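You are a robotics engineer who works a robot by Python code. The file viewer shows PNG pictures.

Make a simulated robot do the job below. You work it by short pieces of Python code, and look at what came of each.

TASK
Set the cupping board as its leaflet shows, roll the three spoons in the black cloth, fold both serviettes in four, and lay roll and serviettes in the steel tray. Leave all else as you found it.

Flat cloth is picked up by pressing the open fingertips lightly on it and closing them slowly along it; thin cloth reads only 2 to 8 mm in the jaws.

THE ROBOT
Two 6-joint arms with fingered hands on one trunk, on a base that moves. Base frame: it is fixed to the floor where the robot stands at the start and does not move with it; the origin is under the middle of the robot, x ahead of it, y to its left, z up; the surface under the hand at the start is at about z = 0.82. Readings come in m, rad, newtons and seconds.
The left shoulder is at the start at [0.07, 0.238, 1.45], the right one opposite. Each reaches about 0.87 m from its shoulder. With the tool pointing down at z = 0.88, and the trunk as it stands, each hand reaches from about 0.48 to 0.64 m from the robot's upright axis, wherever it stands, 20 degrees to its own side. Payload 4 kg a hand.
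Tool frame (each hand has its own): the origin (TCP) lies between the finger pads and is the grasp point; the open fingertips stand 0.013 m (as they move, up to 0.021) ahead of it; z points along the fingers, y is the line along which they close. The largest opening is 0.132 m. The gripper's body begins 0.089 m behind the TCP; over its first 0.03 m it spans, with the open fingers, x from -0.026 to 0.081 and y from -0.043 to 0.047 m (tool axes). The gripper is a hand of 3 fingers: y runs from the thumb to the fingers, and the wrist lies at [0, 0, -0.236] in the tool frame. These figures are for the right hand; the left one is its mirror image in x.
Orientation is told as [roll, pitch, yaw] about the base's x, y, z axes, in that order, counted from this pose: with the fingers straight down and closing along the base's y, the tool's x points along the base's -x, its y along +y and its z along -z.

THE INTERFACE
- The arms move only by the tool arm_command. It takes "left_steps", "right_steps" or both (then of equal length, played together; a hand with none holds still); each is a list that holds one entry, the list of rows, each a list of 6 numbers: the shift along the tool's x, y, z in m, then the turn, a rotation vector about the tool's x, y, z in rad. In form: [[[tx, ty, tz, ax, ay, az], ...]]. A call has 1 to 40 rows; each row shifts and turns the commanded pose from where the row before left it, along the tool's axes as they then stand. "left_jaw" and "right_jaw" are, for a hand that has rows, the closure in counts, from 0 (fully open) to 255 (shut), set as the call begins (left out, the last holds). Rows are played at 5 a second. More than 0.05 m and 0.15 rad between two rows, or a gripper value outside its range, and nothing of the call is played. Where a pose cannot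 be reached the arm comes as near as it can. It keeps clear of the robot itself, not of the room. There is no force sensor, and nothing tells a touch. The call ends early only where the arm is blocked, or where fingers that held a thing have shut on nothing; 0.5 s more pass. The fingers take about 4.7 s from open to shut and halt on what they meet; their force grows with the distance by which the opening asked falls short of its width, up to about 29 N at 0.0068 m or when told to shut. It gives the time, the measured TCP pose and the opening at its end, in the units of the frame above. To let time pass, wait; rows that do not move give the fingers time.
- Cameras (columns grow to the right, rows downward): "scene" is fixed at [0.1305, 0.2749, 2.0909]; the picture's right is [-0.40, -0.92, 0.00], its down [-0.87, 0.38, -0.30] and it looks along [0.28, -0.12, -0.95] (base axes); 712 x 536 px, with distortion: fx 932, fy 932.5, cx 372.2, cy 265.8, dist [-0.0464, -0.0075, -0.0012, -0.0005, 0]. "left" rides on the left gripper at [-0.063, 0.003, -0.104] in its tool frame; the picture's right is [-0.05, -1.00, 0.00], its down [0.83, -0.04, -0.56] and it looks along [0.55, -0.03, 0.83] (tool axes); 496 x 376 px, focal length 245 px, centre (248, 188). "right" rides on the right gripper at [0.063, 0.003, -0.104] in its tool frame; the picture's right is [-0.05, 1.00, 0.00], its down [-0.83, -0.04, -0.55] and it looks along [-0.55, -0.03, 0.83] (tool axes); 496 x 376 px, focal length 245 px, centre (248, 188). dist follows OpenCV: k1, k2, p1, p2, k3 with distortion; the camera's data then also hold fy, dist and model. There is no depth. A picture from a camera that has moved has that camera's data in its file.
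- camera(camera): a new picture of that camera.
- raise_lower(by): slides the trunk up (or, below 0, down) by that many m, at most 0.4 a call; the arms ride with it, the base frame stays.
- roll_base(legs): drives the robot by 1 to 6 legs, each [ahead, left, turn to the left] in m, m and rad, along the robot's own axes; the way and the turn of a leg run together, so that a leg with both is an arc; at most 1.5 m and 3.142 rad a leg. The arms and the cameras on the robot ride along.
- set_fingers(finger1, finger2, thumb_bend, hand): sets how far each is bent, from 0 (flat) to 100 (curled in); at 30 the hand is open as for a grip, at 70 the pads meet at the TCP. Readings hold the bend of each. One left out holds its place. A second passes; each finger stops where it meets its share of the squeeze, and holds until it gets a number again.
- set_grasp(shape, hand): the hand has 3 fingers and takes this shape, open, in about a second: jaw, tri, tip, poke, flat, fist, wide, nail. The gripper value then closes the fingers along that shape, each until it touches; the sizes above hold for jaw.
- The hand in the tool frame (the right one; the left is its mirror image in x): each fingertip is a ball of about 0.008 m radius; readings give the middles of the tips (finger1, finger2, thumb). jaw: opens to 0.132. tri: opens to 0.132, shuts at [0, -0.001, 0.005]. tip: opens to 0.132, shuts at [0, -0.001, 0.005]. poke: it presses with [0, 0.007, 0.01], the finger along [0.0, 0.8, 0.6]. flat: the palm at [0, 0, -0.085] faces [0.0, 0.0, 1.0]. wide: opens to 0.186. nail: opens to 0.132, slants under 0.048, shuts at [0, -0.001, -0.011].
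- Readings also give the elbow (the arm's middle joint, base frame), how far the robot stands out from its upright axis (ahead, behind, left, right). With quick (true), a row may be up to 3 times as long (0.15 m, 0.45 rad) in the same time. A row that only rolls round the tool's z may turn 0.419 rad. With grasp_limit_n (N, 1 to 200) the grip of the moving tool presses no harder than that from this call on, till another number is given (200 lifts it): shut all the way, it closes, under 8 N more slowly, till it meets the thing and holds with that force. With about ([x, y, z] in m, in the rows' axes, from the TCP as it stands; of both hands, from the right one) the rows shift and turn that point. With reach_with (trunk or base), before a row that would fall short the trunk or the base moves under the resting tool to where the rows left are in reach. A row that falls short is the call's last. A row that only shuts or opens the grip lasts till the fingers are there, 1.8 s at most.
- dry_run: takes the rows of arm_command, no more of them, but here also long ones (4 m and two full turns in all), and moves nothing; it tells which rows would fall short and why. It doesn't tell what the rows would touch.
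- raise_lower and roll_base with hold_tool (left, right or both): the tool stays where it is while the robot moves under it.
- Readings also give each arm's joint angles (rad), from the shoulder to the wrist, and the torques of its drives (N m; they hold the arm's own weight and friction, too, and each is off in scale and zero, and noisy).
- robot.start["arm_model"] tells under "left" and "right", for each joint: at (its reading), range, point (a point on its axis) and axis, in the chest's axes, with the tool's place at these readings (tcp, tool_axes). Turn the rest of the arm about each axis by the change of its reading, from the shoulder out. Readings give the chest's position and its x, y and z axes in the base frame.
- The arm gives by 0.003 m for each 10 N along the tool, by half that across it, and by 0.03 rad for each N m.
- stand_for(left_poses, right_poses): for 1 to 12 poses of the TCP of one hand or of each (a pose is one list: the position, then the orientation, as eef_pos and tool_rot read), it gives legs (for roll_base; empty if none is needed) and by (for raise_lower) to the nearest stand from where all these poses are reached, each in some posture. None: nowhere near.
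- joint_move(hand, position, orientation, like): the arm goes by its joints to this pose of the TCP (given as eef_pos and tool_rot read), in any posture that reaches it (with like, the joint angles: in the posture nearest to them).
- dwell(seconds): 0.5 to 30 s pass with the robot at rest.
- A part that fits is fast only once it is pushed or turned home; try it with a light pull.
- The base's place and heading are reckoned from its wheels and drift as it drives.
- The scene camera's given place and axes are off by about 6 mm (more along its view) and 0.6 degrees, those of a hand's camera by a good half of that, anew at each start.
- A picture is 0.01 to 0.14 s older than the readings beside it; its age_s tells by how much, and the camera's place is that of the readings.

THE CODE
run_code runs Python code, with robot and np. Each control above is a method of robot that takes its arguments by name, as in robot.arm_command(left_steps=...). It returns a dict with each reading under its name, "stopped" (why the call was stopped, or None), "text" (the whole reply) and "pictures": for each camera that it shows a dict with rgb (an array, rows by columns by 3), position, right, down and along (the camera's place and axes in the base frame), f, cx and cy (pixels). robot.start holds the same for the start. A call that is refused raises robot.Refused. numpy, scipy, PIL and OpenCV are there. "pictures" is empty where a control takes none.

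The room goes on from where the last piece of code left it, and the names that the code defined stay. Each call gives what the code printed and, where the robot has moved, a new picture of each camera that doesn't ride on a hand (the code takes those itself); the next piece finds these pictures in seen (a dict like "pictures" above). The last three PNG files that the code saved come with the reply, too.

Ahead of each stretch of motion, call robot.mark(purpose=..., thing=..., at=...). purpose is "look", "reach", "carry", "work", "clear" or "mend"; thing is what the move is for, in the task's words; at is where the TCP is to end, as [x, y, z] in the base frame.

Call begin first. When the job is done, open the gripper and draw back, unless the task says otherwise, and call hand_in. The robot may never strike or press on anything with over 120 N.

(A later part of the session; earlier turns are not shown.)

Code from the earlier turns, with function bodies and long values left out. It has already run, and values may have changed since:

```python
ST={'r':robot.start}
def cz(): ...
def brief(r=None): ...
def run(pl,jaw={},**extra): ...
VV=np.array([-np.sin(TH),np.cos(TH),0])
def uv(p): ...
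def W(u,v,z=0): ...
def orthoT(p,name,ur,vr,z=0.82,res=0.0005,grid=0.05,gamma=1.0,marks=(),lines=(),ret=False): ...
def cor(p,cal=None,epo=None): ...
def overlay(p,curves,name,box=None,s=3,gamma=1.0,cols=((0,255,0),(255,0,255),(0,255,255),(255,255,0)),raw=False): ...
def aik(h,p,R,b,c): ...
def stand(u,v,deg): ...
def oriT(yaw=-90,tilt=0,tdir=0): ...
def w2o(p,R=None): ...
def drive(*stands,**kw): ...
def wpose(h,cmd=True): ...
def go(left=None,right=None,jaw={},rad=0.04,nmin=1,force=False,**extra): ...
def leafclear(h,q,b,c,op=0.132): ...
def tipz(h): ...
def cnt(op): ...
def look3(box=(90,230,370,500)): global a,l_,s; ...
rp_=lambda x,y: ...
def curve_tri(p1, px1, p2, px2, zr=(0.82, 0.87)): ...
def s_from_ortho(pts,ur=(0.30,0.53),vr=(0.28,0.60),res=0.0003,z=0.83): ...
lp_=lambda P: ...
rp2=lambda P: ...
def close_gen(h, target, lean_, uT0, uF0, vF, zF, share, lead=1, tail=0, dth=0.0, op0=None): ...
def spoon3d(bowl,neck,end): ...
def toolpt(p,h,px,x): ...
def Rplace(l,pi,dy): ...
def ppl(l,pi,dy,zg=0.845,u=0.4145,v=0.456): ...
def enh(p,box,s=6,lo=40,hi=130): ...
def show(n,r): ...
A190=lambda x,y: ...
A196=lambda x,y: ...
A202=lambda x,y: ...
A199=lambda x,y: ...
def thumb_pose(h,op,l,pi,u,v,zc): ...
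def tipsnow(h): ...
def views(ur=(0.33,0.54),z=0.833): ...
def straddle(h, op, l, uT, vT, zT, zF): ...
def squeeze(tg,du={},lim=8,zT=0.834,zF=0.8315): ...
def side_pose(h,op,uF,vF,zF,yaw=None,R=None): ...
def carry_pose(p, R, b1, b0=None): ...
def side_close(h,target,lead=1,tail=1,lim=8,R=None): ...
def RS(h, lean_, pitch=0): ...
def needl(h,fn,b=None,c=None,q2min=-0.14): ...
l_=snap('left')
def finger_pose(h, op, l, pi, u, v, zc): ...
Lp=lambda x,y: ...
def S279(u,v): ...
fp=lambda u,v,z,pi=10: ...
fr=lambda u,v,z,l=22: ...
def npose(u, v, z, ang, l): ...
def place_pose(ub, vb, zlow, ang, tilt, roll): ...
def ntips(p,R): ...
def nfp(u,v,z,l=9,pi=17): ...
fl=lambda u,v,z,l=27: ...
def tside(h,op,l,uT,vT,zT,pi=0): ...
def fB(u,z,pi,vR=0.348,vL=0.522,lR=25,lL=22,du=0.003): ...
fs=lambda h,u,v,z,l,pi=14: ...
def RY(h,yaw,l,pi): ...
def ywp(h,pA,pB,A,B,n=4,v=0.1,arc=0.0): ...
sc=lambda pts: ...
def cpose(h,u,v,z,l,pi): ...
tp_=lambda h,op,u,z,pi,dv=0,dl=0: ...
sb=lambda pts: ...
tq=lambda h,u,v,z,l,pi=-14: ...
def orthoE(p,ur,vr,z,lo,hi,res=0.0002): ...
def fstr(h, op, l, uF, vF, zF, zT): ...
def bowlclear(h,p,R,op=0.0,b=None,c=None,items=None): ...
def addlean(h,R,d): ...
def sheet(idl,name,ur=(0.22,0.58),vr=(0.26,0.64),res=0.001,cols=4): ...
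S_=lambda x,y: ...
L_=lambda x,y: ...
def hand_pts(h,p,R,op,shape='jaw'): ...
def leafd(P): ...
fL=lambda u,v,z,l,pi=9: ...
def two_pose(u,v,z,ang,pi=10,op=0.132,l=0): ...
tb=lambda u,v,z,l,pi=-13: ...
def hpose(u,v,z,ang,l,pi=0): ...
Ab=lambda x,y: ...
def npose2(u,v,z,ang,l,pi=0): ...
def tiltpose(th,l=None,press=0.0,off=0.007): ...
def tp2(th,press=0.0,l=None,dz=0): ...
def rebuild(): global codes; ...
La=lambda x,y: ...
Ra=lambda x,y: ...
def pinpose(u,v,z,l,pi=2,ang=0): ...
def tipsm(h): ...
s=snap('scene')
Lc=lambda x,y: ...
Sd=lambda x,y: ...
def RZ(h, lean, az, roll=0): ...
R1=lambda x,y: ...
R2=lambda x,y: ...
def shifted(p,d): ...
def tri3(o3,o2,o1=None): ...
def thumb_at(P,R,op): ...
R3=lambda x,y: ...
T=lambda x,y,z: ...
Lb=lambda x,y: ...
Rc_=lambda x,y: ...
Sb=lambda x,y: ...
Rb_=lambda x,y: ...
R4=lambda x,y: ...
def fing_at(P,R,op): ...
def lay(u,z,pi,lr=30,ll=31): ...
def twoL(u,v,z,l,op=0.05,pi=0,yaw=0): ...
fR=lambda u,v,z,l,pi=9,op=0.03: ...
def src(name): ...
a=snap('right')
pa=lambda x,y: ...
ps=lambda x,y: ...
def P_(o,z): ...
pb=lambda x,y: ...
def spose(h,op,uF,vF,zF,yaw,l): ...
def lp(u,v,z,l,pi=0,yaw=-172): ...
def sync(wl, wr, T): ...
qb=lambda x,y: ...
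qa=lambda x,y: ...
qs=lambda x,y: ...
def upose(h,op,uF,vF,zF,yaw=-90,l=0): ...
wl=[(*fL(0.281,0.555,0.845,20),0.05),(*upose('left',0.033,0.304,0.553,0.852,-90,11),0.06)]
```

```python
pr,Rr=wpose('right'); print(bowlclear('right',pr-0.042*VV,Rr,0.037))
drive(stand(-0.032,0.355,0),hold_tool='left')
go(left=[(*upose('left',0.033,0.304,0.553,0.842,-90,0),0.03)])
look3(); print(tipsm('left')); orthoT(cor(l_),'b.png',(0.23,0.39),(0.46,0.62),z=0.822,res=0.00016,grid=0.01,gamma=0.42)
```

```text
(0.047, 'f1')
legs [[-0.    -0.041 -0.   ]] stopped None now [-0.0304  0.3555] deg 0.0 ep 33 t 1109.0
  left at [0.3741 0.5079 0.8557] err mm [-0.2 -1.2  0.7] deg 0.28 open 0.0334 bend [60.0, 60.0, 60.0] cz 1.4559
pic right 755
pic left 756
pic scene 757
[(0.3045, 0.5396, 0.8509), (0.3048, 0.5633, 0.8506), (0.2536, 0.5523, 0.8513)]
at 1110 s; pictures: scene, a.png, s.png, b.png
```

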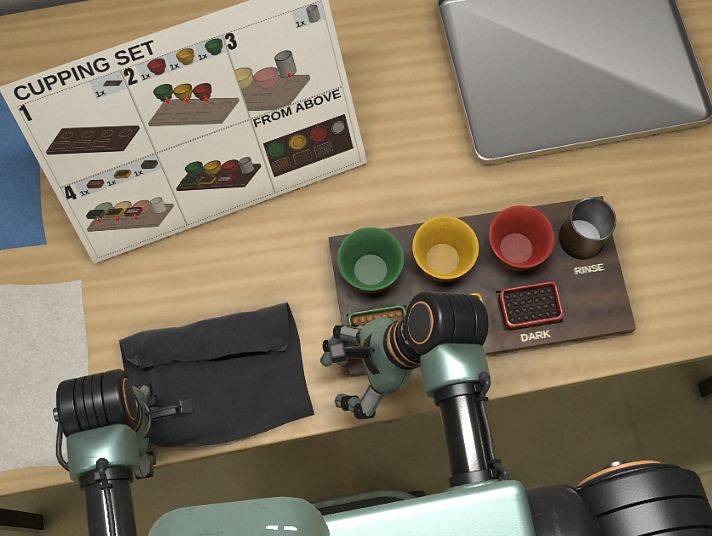

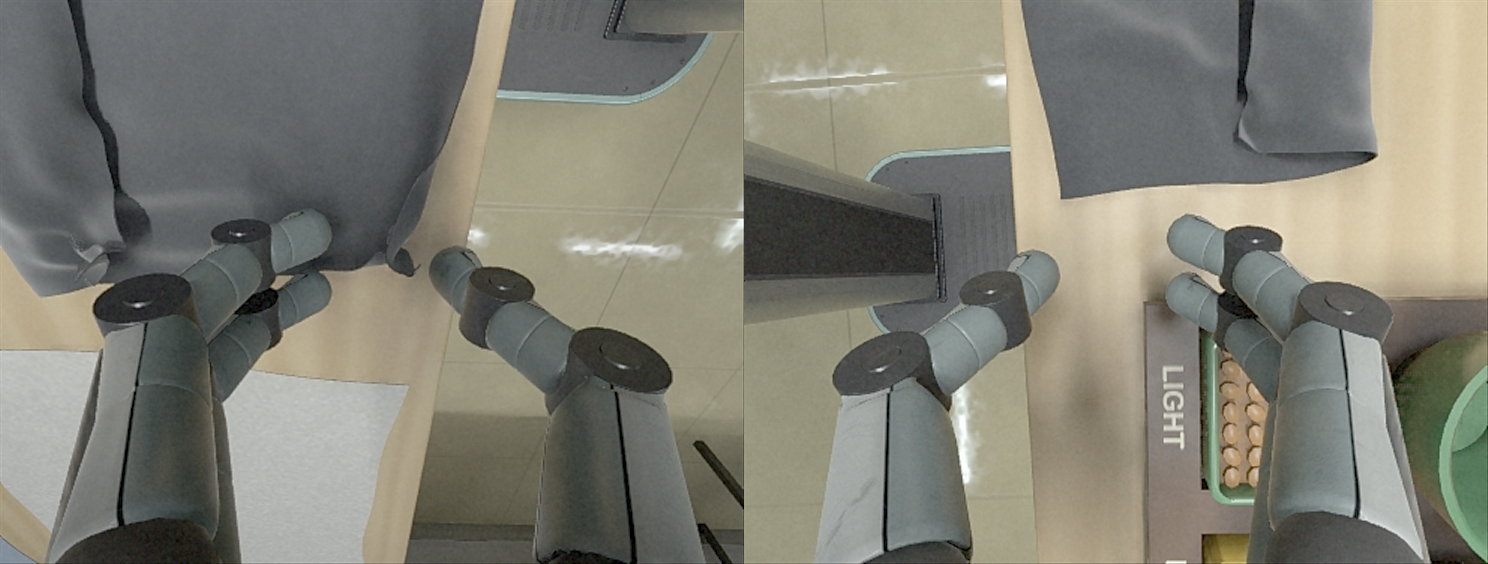

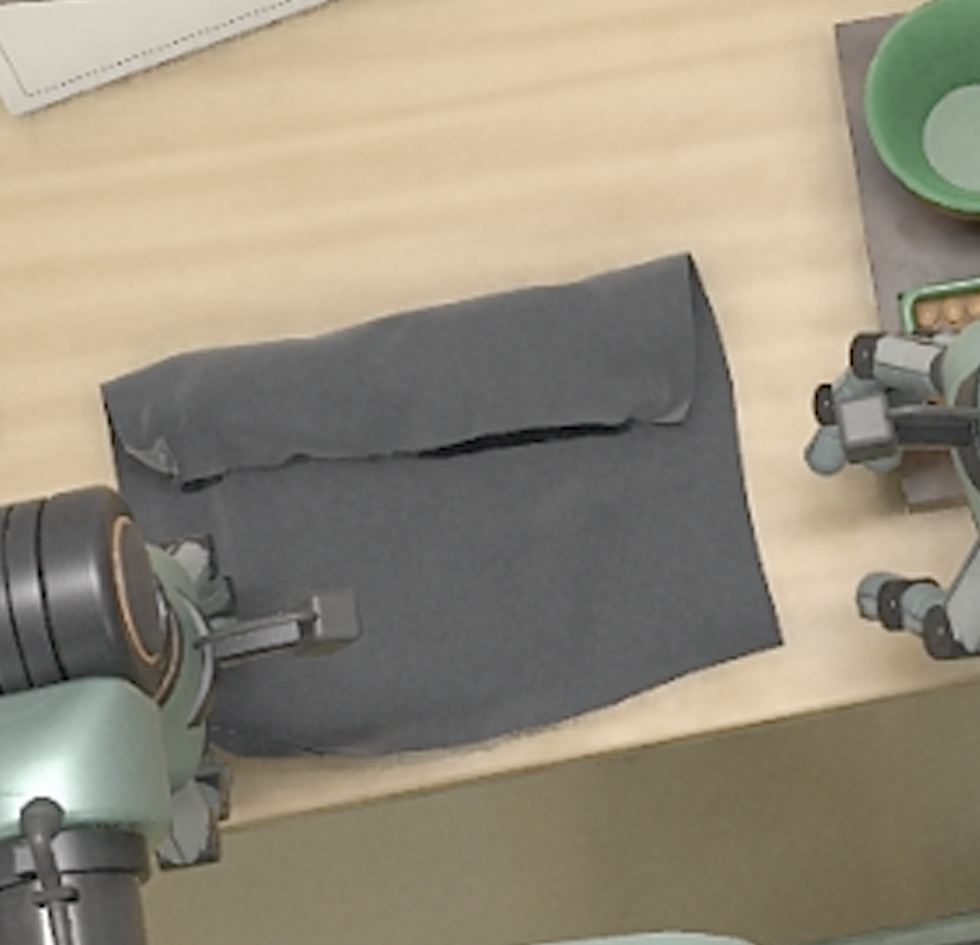

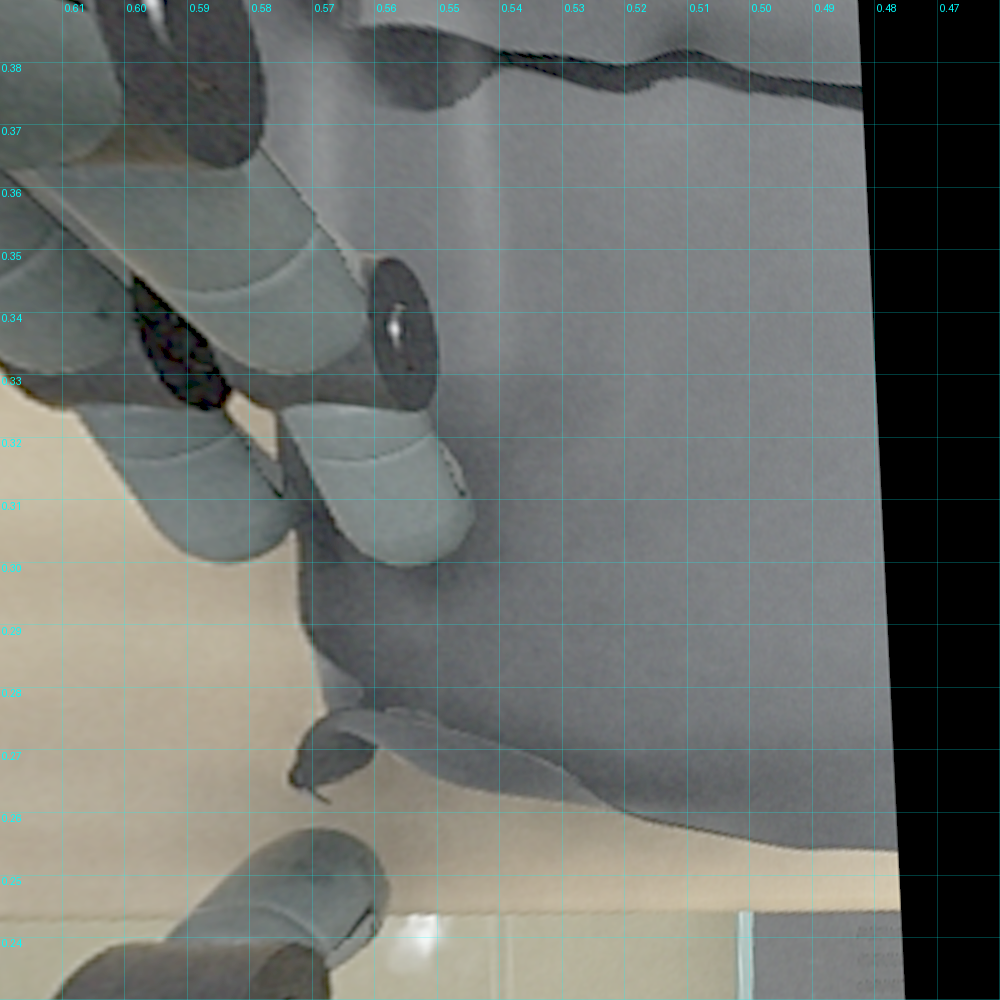

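```python
def uclose(h,uF,vF,target,zF,yaw=-90,l=0,lead=1,tail=1,lim=8):
    o0=ST['r'][h+'_opening']; n=int(np.ceil((o0-target)/0.0056))+tail
    pl={h:[w2o(*upose(h,max(target,o0-0.0056*(k+lead)),uF,vF,zF,yaw,l)) for k in range(1,n+1)]}
    return run(pl,{h:cnt(target) if target>0 else 255},grasp_limit_n=lim)
go(left=[(*upose('left',0.029,0.2995,0.554,0.830),0.03),(*upose('left',0.029,0.2995,0.554,0.8203),0.02)],jaw={'left':cnt(0.029)},rad=0.003,grasp_limit_n=8)
print(tipsm('left'))
robot.mark(purpose='work',thing='black cloth, near flap',at=[float(x) for x in w2o(W(0.29,0.554,0.833))])
uclose('left',0.2995,0.554,0.016,0.8200)
look3(); print(tipsm('left'))
```

```text
left at [0.3726 0.5096 0.8349] err mm [ 0.6 -0.9  1.6] deg 0.25 open 0.0299 bend [61.0, 61.0, 61.0] cz 1.456
[(0.2995, 0.541, 0.8304), (0.3001, 0.5652, 0.8291), (0.2535, 0.5537, 0.8309)]
  left at [0.3781 0.5088 0.8331] err mm [-0.3 -0.6  0.1] deg 0.11 open 0.0165 bend [69.0, 69.0, 66.0] cz 1.4559
pic right 758
pic left 759
pic scene 760
[(0.2951, 0.5411, 0.8295), (0.2951, 0.5654, 0.8298), (0.2733, 0.5534, 0.8317)]
at 1113 s; pictures: scene, a.png, s.png
```

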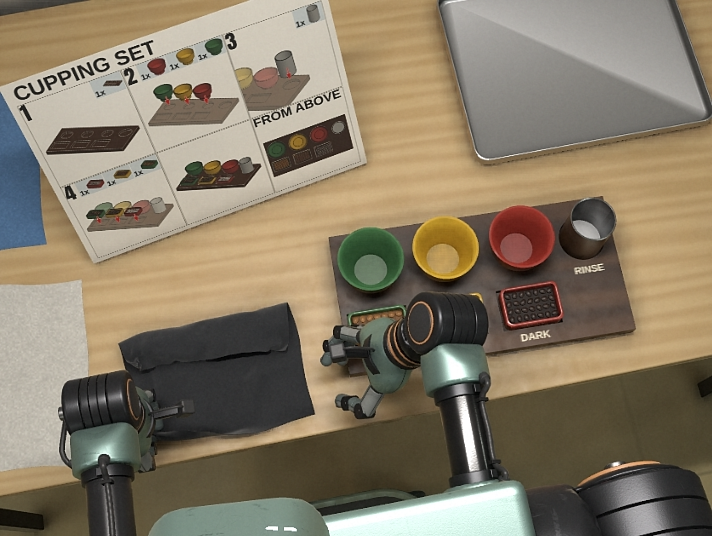

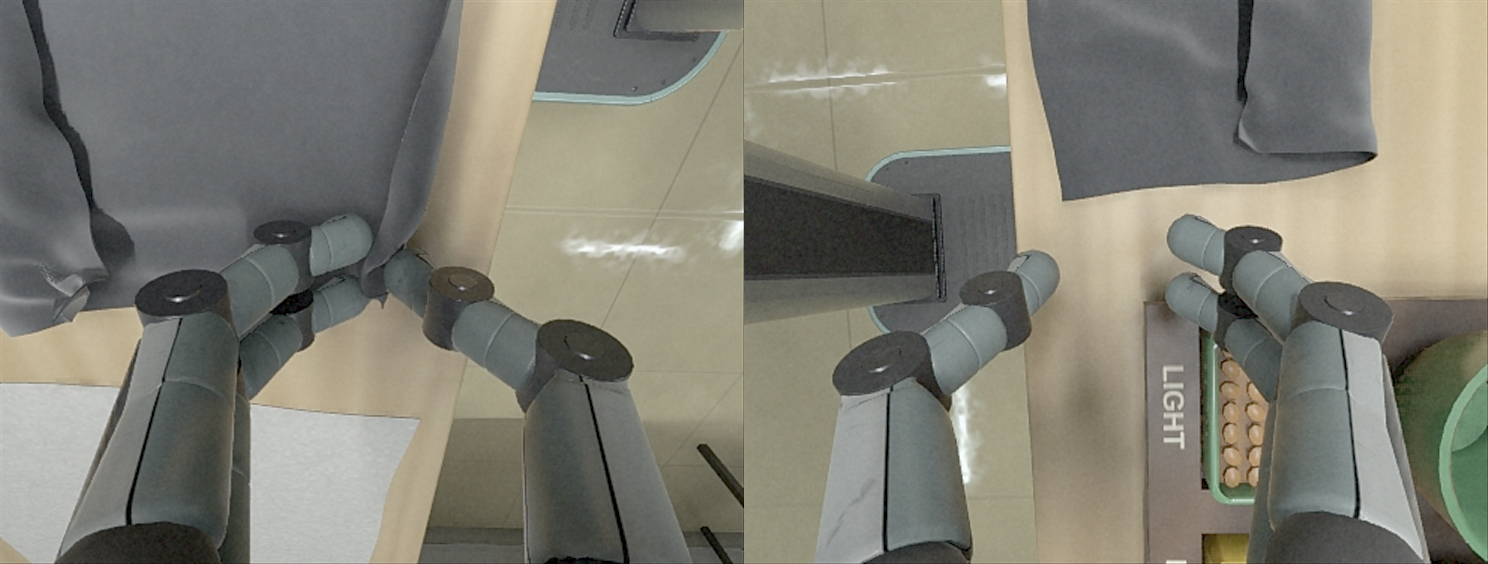

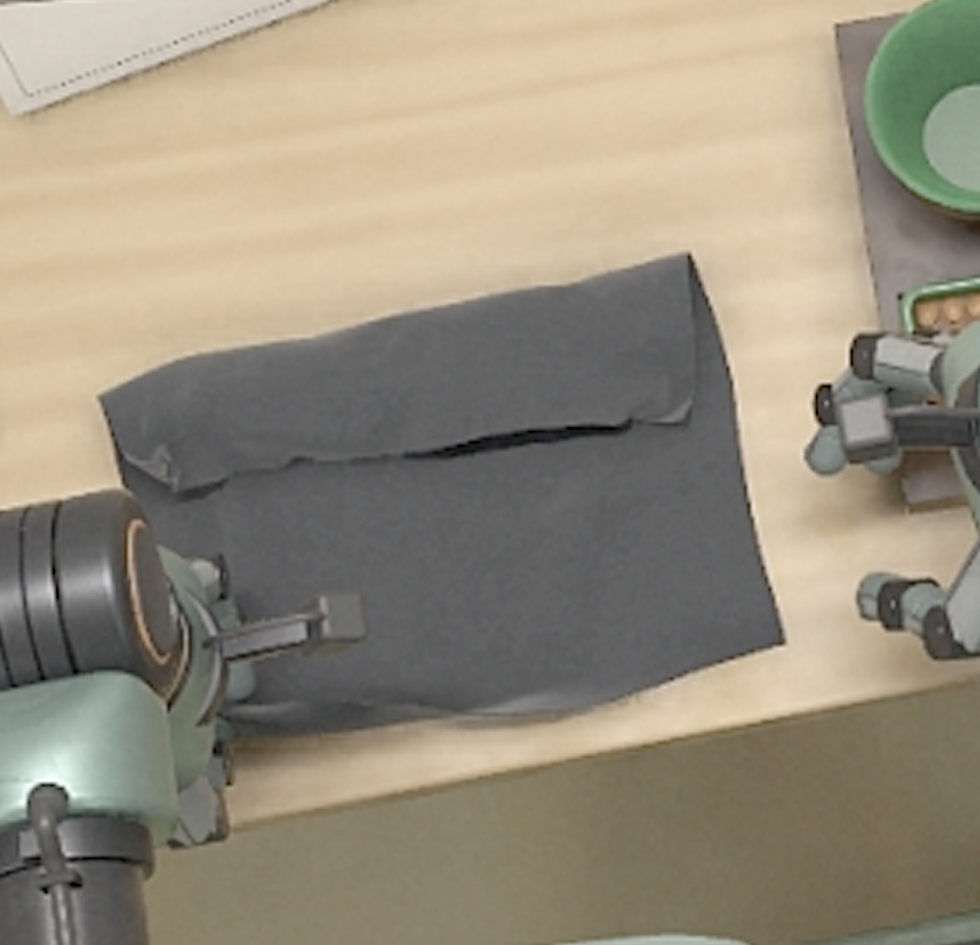

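```python
seq=[w2o(*upose('left',op,0.2975,0.554,0.8194)) for op in (0.008,0.003,0,0,0)]
run({'left':seq},{'left':255},grasp_limit_n=8)
look3(); print(tipsm('left'))
bR=stand(-0.06,0.545,0)
print(needl('left',lambda l:cpose('left',0.29,0.554,0.84,l,0),b=bR,q2min=-0.13), needl('right',lambda l:upose('right',0.03,0.305,0.352,0.8205,-85,l),b=bR,q2min=-0.15))
for u,z,pi in ((0.33,0.90,5),(0.40,0.93,10),(0.46,0.87,12),(0.475,0.845,12)):
    l=needl('left',lambda l:cpose('left',u,0.556,z,l,pi),b=bR,q2min=-0.13); p,R=cpose('left',u,0.556,z,l,pi); q=aik('left',p,R,np.array(bR),cz())
    print(u,l,leafclear('left',q,np.array(bR),cz(),0.02), needl('right',lambda l:cpose('right',u,0.35,z,l,pi),b=bR,q2min=-0.13))
```

```text
left at [0.3843 0.5081 0.8333] err mm [-0.  -0.3  0.9] deg 0.16 open 0.0055 bend [71.0, 71.0, 71.0] cz 1.4559
pic right 761
pic left 762
pic scene 763
[(0.2971, 0.5414, 0.8302), (0.2968, 0.5658, 0.8301), (0.2826, 0.5539, 0.831)]
47.0 0.0
0.33 47.5 (0.156, 'f1') 0.5
0.4 44.5 (0.104, 'f1') 0.0
0.46 37.5 (0.024, 'f1') 0.0
Traceback (most recent call last):
  File "code300", line 2, in cpose
    R=RH(h,l,pi); return W(u,v,z)-0.004*R[:,2],R
  File "code139", line 7, in RH
    return rod(VV,np.radians(pitch))@oriT(yaw,lean_,90*sg)
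                                     ~~~~^^^^^^^^^^^^^^^^^
  File "code14", line 26, in oriT
    def oriT(yaw=-90,tilt=0,tdir=0): return ori(yaw+np.degrees(TH),tilt,tdir+np.degrees(TH))
                                            ~~~^^^^^^^^^^^^^^^^^^^^^^^^^^^^^^^^^^^^^^^^^^^^^
  File "code5", line 17, in ori
    return rod(ax,np.radians(tilt))@rpy2R([0,0,np.radians(yaw)])
                  ~~~~~~~~~~^^^^^^
TypeError: loop of ufunc does not support argument 0 of type NoneType which has no callable radians method
at 1114 s; pictures: scene, a.png, s.png
```

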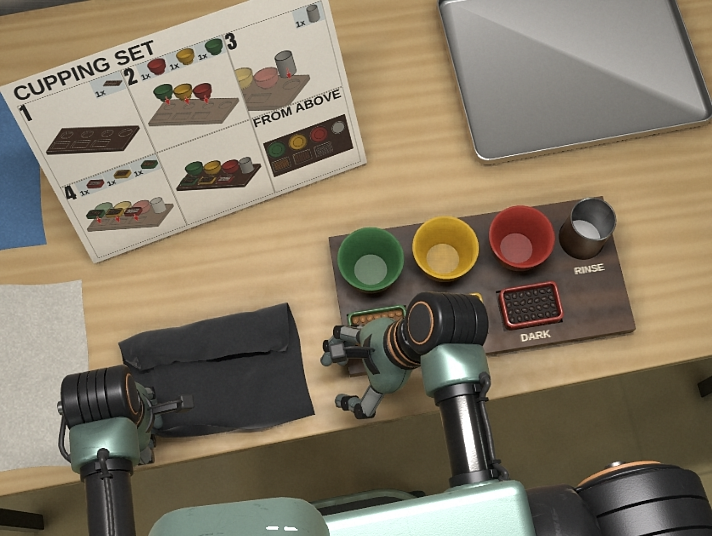

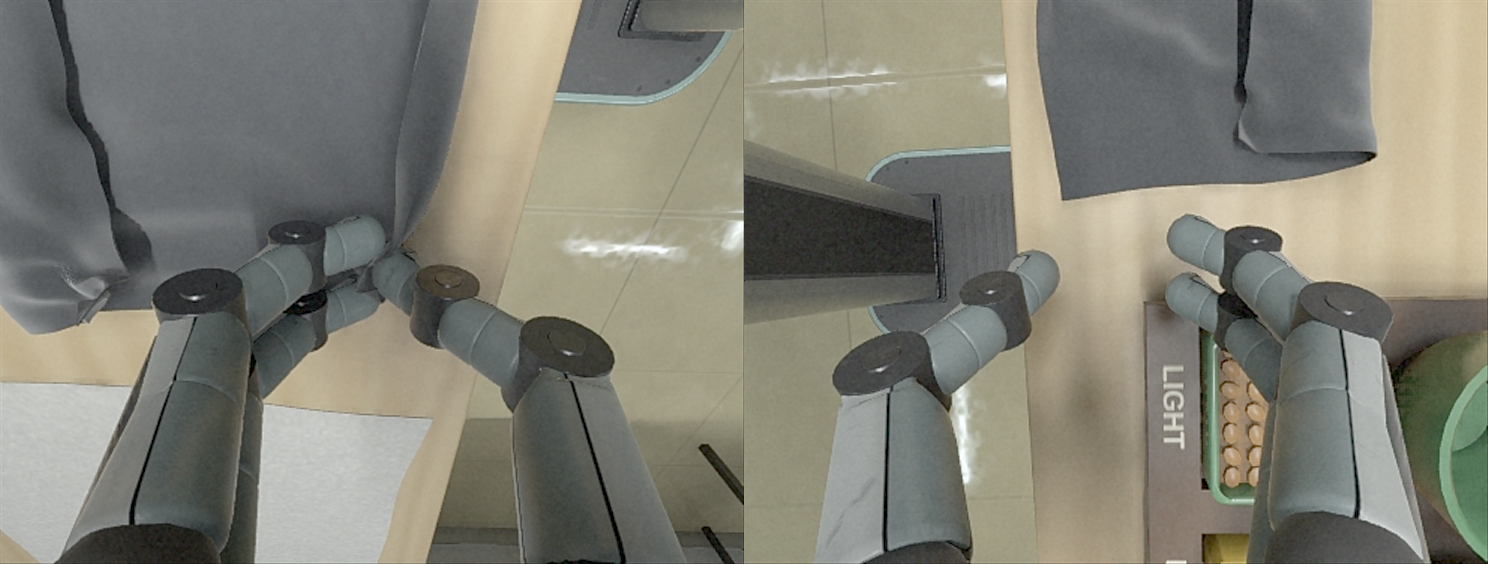

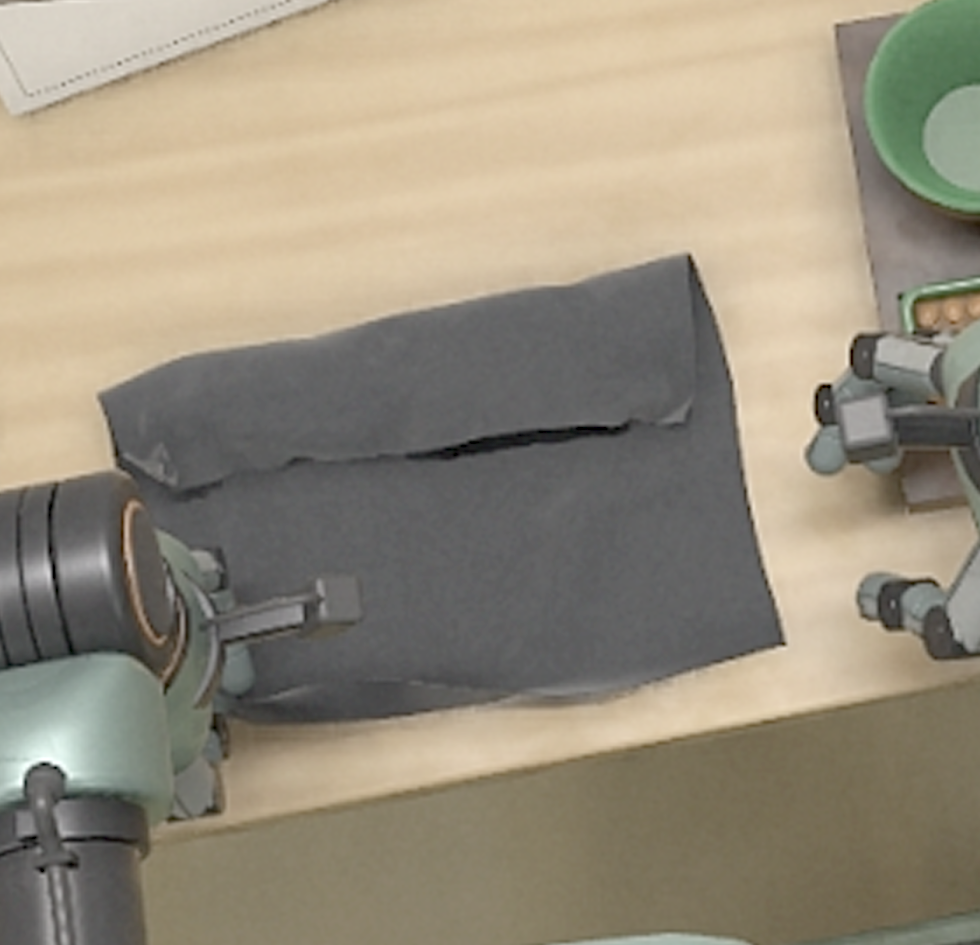

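```python
for bR in (stand(-0.02,0.55,0),stand(0.0,0.555,0)):
  for c in (cz(),cz()-0.04):
    print(uv(bR),c,needl('left',lambda l:cpose('left',0.29,0.554,0.845,l,0),b=bR,c=c,q2min=-0.13), needl('right',lambda l:upose('right',0.03,0.305,0.352,0.8205,-85,l),b=bR,c=c,q2min=-0.15))
    for u,z,pi in ((0.33,0.90,0),(0.40,0.93,0),(0.455,0.87,0),(0.465,0.845,0)):
        l=needl('left',lambda l:cpose('left',u,0.556,z,l,pi),b=bR,c=c,q2min=-0.13)
        if l is None: print('none'); continue
        p,R=cpose('left',u,0.556,z,l,pi); q=aik('left',p,R,np.array(bR),c)
        print('  ',u,l,leafclear('left',q,np.array(bR),c,0.02), needl('right',lambda l:cpose('right',u,0.35,z,l,pi),b=bR,c=c,q2min=-0.13))
print(P_(Ra(1063,199),0.8205))
```

```text
[-0.02  0.55] 1.4559 50.0 0.0
   0.33 51.0 (0.16, 'f1') 1.5
   0.4 49.5 (0.113, 'f1') 0.0
   0.455 44.0 (0.039, 'f1') 0.0
   0.465 42.0 (0.019, 'f1') 0.0
[-0.02  0.55] 1.4159 52.0 0.5
   0.33 53.0 (0.159, 'f1') 2.5
   0.4 51.5 (0.112, 'f1') 1.0
   0.455 46.0 (0.038, 'f1') 0.0
   0.465 44.0 (0.019, 'f1') 0.0
[0.    0.555] 1.4559 52.0 0.0
   0.33 53.5 (0.159, 'f1') 0.5
   0.4 52.0 (0.112, 'f1') 0.0
   0.455 46.5 (0.038, 'f1') 0.0
   0.465 44.5 (0.018, 'f1') 0.0
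[0.    0.555] 1.4159 54.5 0.0
   0.33 55.5 (0.158, 'f1') 2.0
   0.4 54.0 (0.111, 'f1') 0.5
   0.455 48.5 (0.037, 'f1') 0.0
   0.465 46.5 (0.017, 'f1') 0.0
[0.2724 0.3328]
at 1114 s; pictures: none, as the robot has not moved
```

```python
robot.mark(purpose='reach',thing='black cloth, near-right corner',at=[float(x) for x in w2o(upose('right',0.033,0.306,0.352,0.8205,-84)[0])])
wl=[(*cpose('left',0.290,0.555,0.838,10,0),0.04),(*cpose('left',0.290,0.556,0.846,51,0),0.04)]
go(left=wl,rad=0.004)
drive(stand(-0.025,0.55,0),hold_tool='both')
go(right=[(*upose('right',0.036,0.308,0.352,0.843,-84,0),0.07)],jaw={'right':cnt(0.036)})
look3(); print(tipsm('left'),tipsm('right')); orthoT(cor(a),'b.png',(0.23,0.39),(0.30,0.46),z=0.821,res=0.00016,grid=0.01,gamma=0.42)
```

```text
left at [0.3858 0.5134 0.8486] err mm [0.2 0.  0.1] deg 0.25 open 0.0 bend [71.0, 71.0, 72.0] cz 1.4559
legs [[ 0.005  0.195 -0.   ]] stopped None now [-0.0266  0.5446] deg 0.5 ep 34 t 1121.3
  right at [0.3441 0.308  0.856 ] err mm [0.5 0.3 0. ] deg 0.26 open 0.0352 bend [59.0, 59.0, 59.0] cz 1.4559
pic right 764
pic left 765
pic scene 766
[(0.2941, 0.5455, 0.8551), (0.2935, 0.5607, 0.8369), (0.2819, 0.5539, 0.8471)] [(0.3066, 0.3649, 0.8502), (0.3099, 0.3409, 0.8508), (0.2558, 0.3469, 0.8518)]
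at 1123 s; pictures: scene, a.png, s.png, b.png
```

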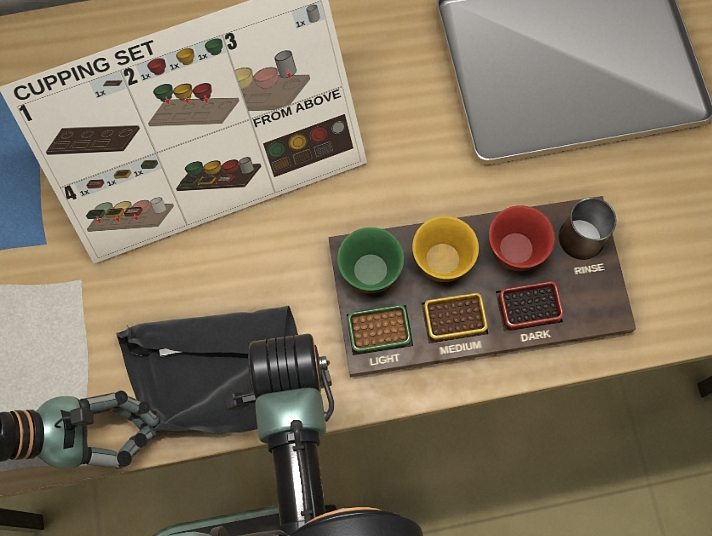

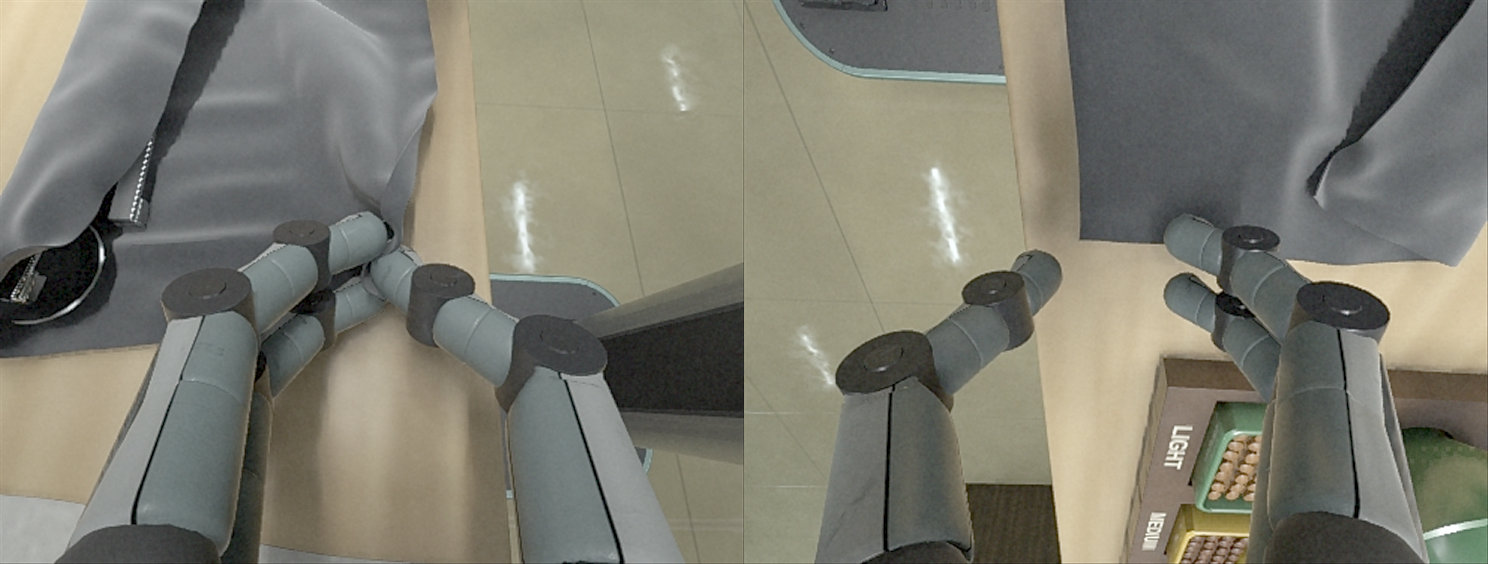

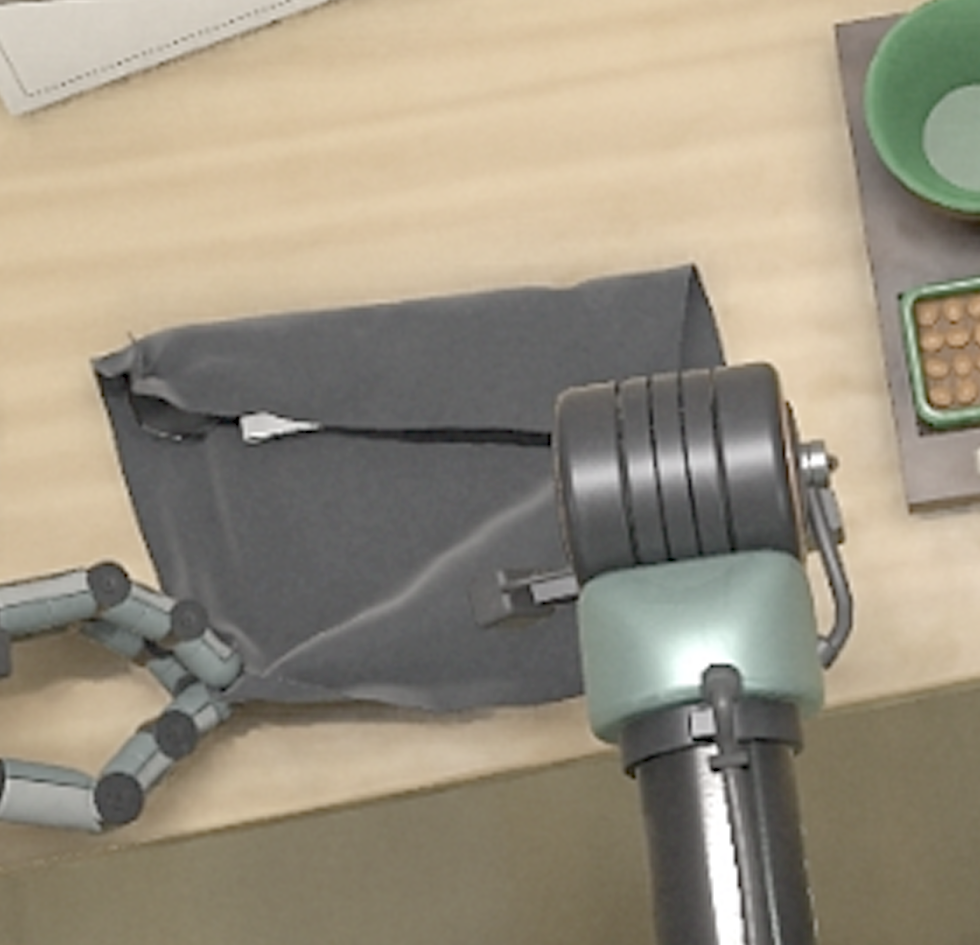

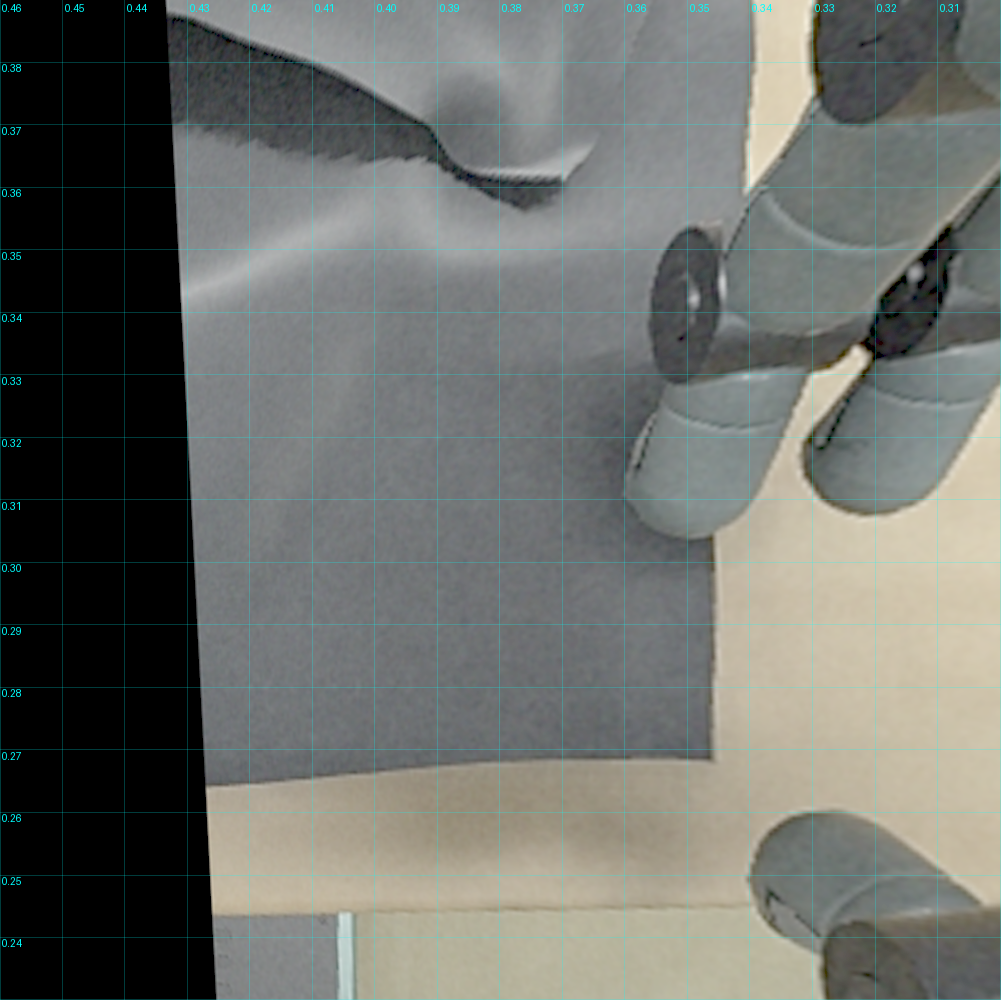

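```python
orthoT(cor(s),'s.png',(0.26,0.47),(0.30,0.62),z=0.83,res=0.00025,grid=0.01,gamma=0.45)
overlay(l_,[],'a.png',box=(0,0,200,260),s=4.5,gamma=0.42)
overlay(s,[],'b.png',box=(105,310,205,375),s=12,gamma=0.45)
```

```text
at 1123 s; pictures: s.png, a.png, b.png
```

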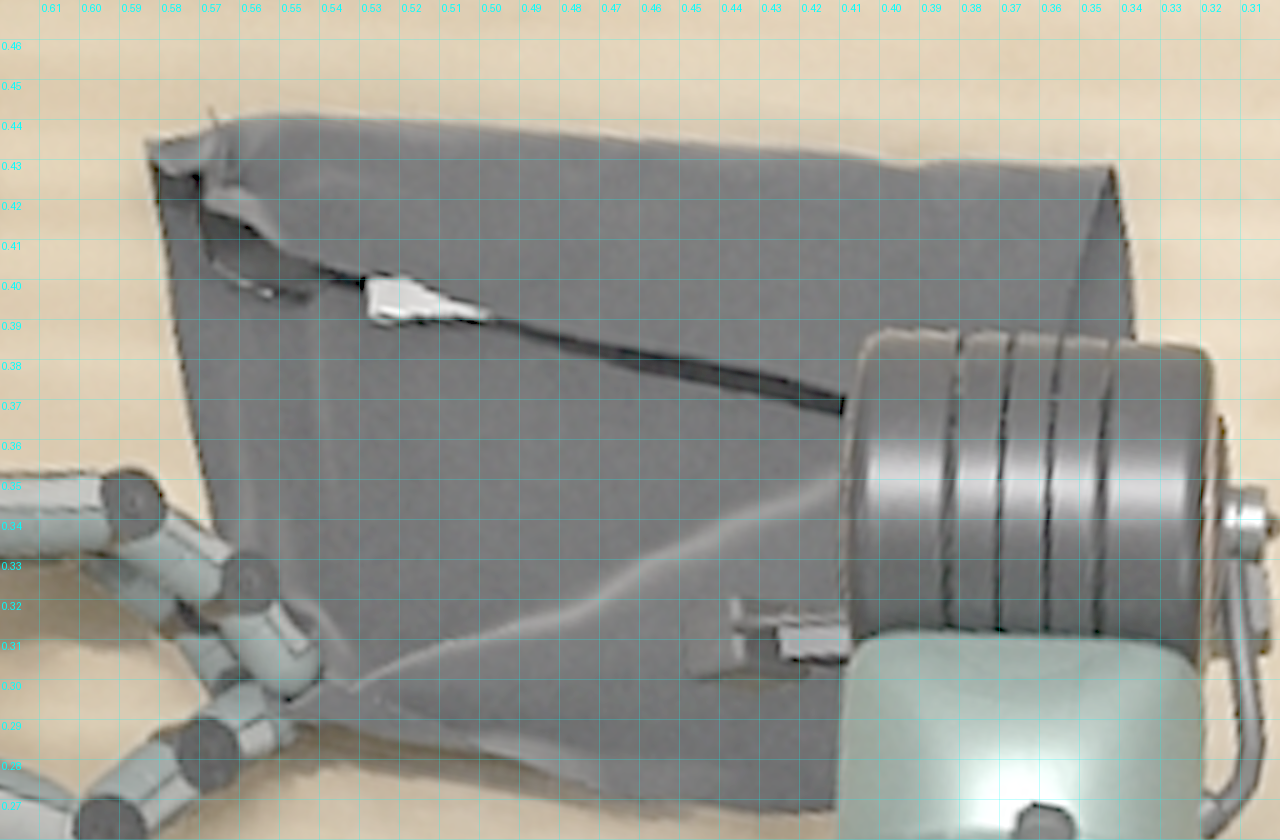

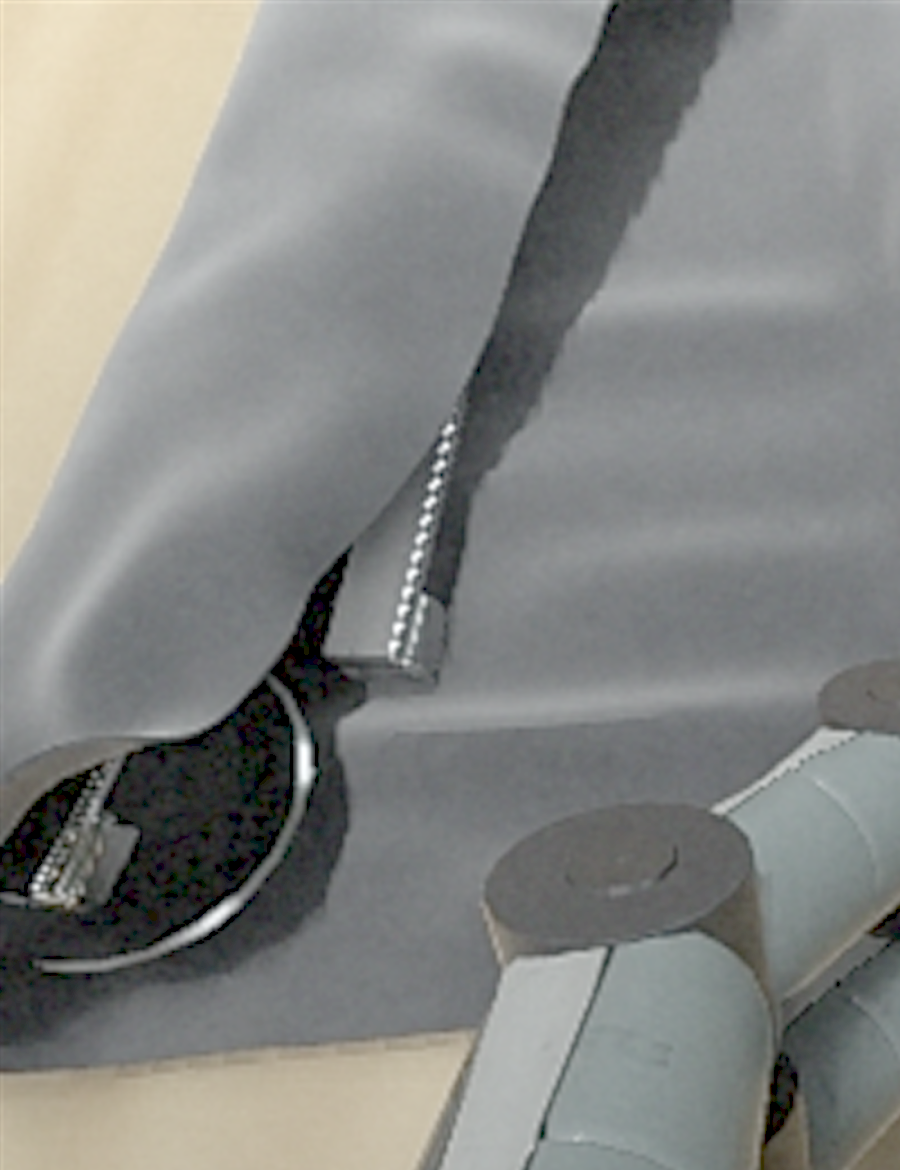

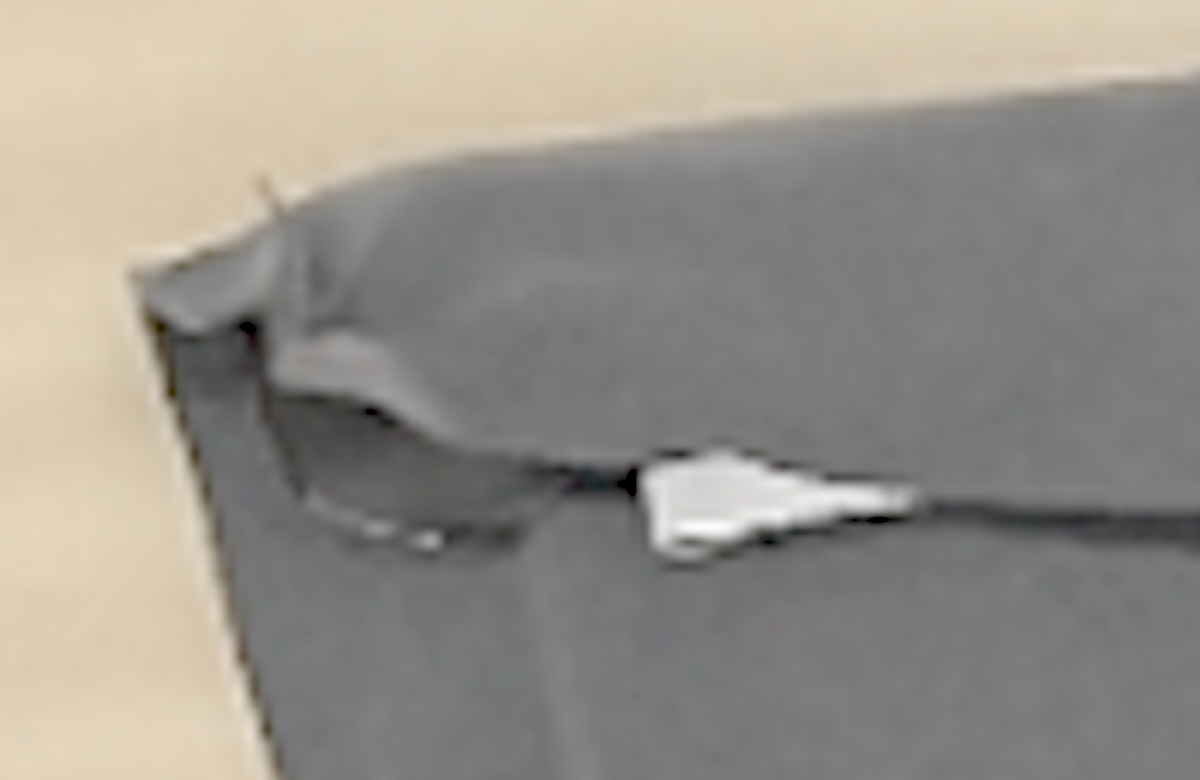

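```python
lr=needl('right',lambda l:upose('right',0.031,0.305,0.360,0.8205,-89,l),q2min=-0.158); print(lr)
go(right=[(*upose('right',0.031,0.305,0.360,0.830,-89,lr),0.04),(*upose('right',0.031,0.305,0.360,0.8203,-89,lr),0.02)],jaw={'right':cnt(0.031)},rad=0.003,grasp_limit_n=8)
print(tipsm('right'))
robot.mark(purpose='work',thing='black cloth, near flap',at=[float(x) for x in w2o(W(0.296,0.36,0.833))])
uclose('right',0.305,0.360,0.016,0.8198,-89,lr)
look3(); print(tipsm('right'))
```

```text
1.0
  right at [0.3457 0.3181 0.835 ] err mm [1.1 0.2 1.7] deg 0.33 open 0.0299 bend [60.0, 61.0, 61.0] cz 1.456
[(0.3066, 0.372, 0.8303), (0.3053, 0.3478, 0.8294), (0.2579, 0.3601, 0.8298)]
  right at [0.3522 0.3172 0.8327] err mm [ 0.2  0.4 -0.1] deg 0.20 open 0.0167 bend [68.0, 69.0, 66.0] cz 1.4559
pic right 767
pic left 768
pic scene 769
[(0.3, 0.3723, 0.8303), (0.3014, 0.3486, 0.8297), (0.2787, 0.3599, 0.832)]
at 1126 s; pictures: scene, a.png, s.png
```

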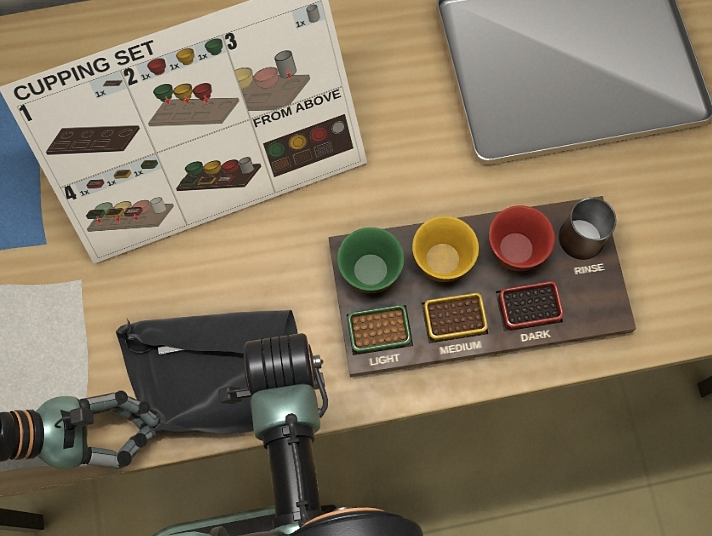

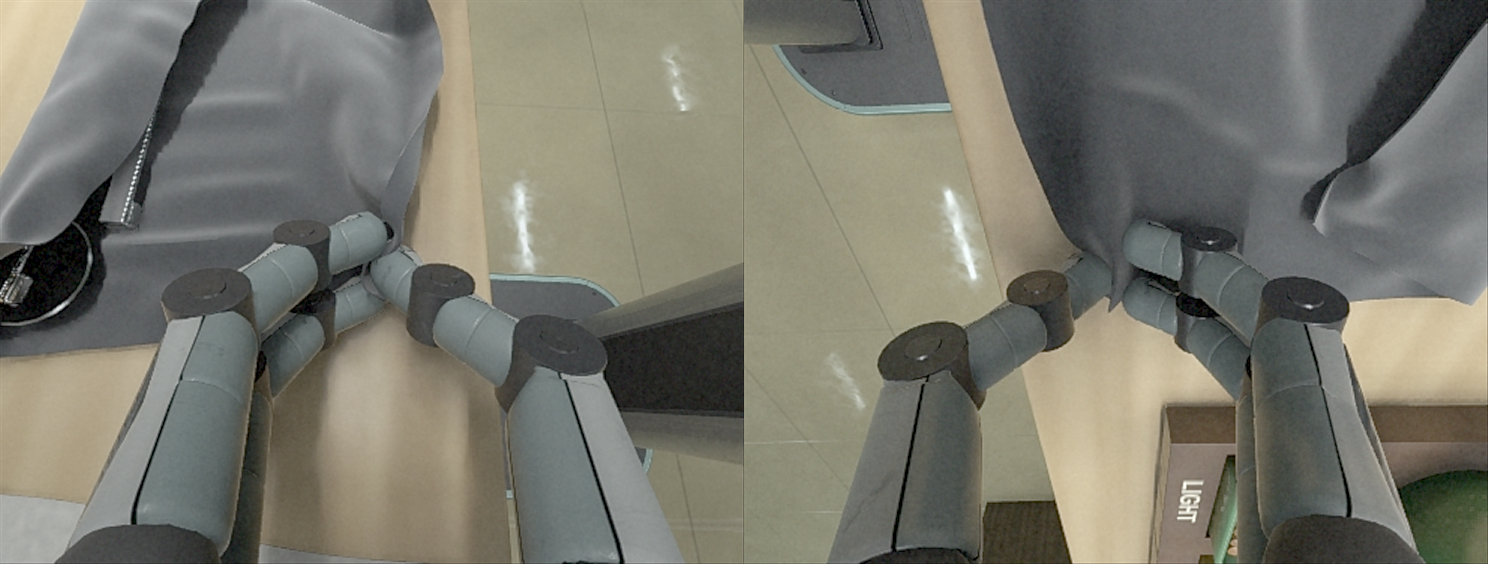

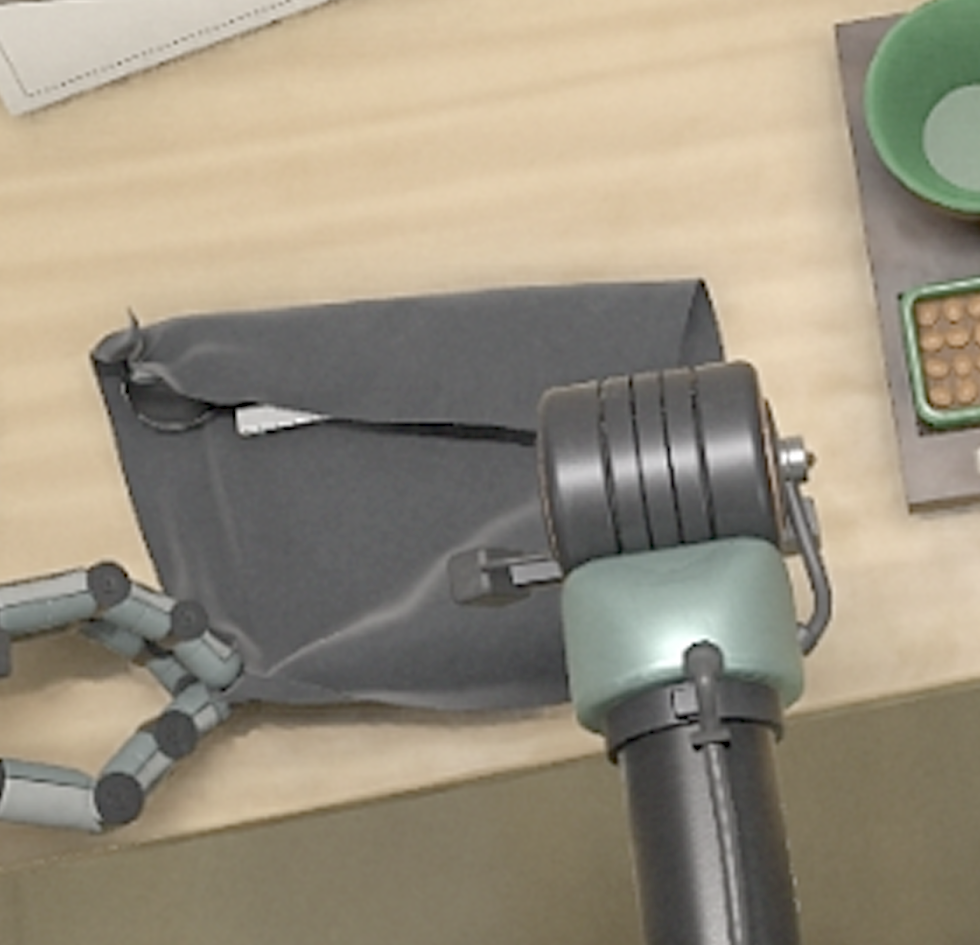

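```python
seq=[w2o(*upose('right',op,0.3045,0.360,0.8193,-89,lr)) for op in (0.008,0.003,0,0,0)]
sl=[w2o(*cpose('left',0.290+0.002*k,0.557,0.846,51,0)) for k in range(1,6)]
run({'right':seq,'left':sl},{'right':255},grasp_limit_n=8)
look3(); print(tipsm('right'))
```

```text
right at [0.3594 0.3161 0.8334] err mm [-0.1  0.4  1.1] deg 0.33 open 0.0046 bend [71.0, 71.0, 71.0] cz 1.456
  left at [0.395  0.5124 0.8489] err mm [-0.7 -0.3  0.4] deg 0.29 open 0.0 bend [71.0, 72.0, 72.0] cz 1.456
pic right 770
pic left 771
pic scene 772
[(0.3033, 0.3725, 0.8303), (0.3037, 0.3482, 0.8294), (0.2901, 0.3604, 0.8311)]
at 1128 s; pictures: scene, a.png, s.png
```

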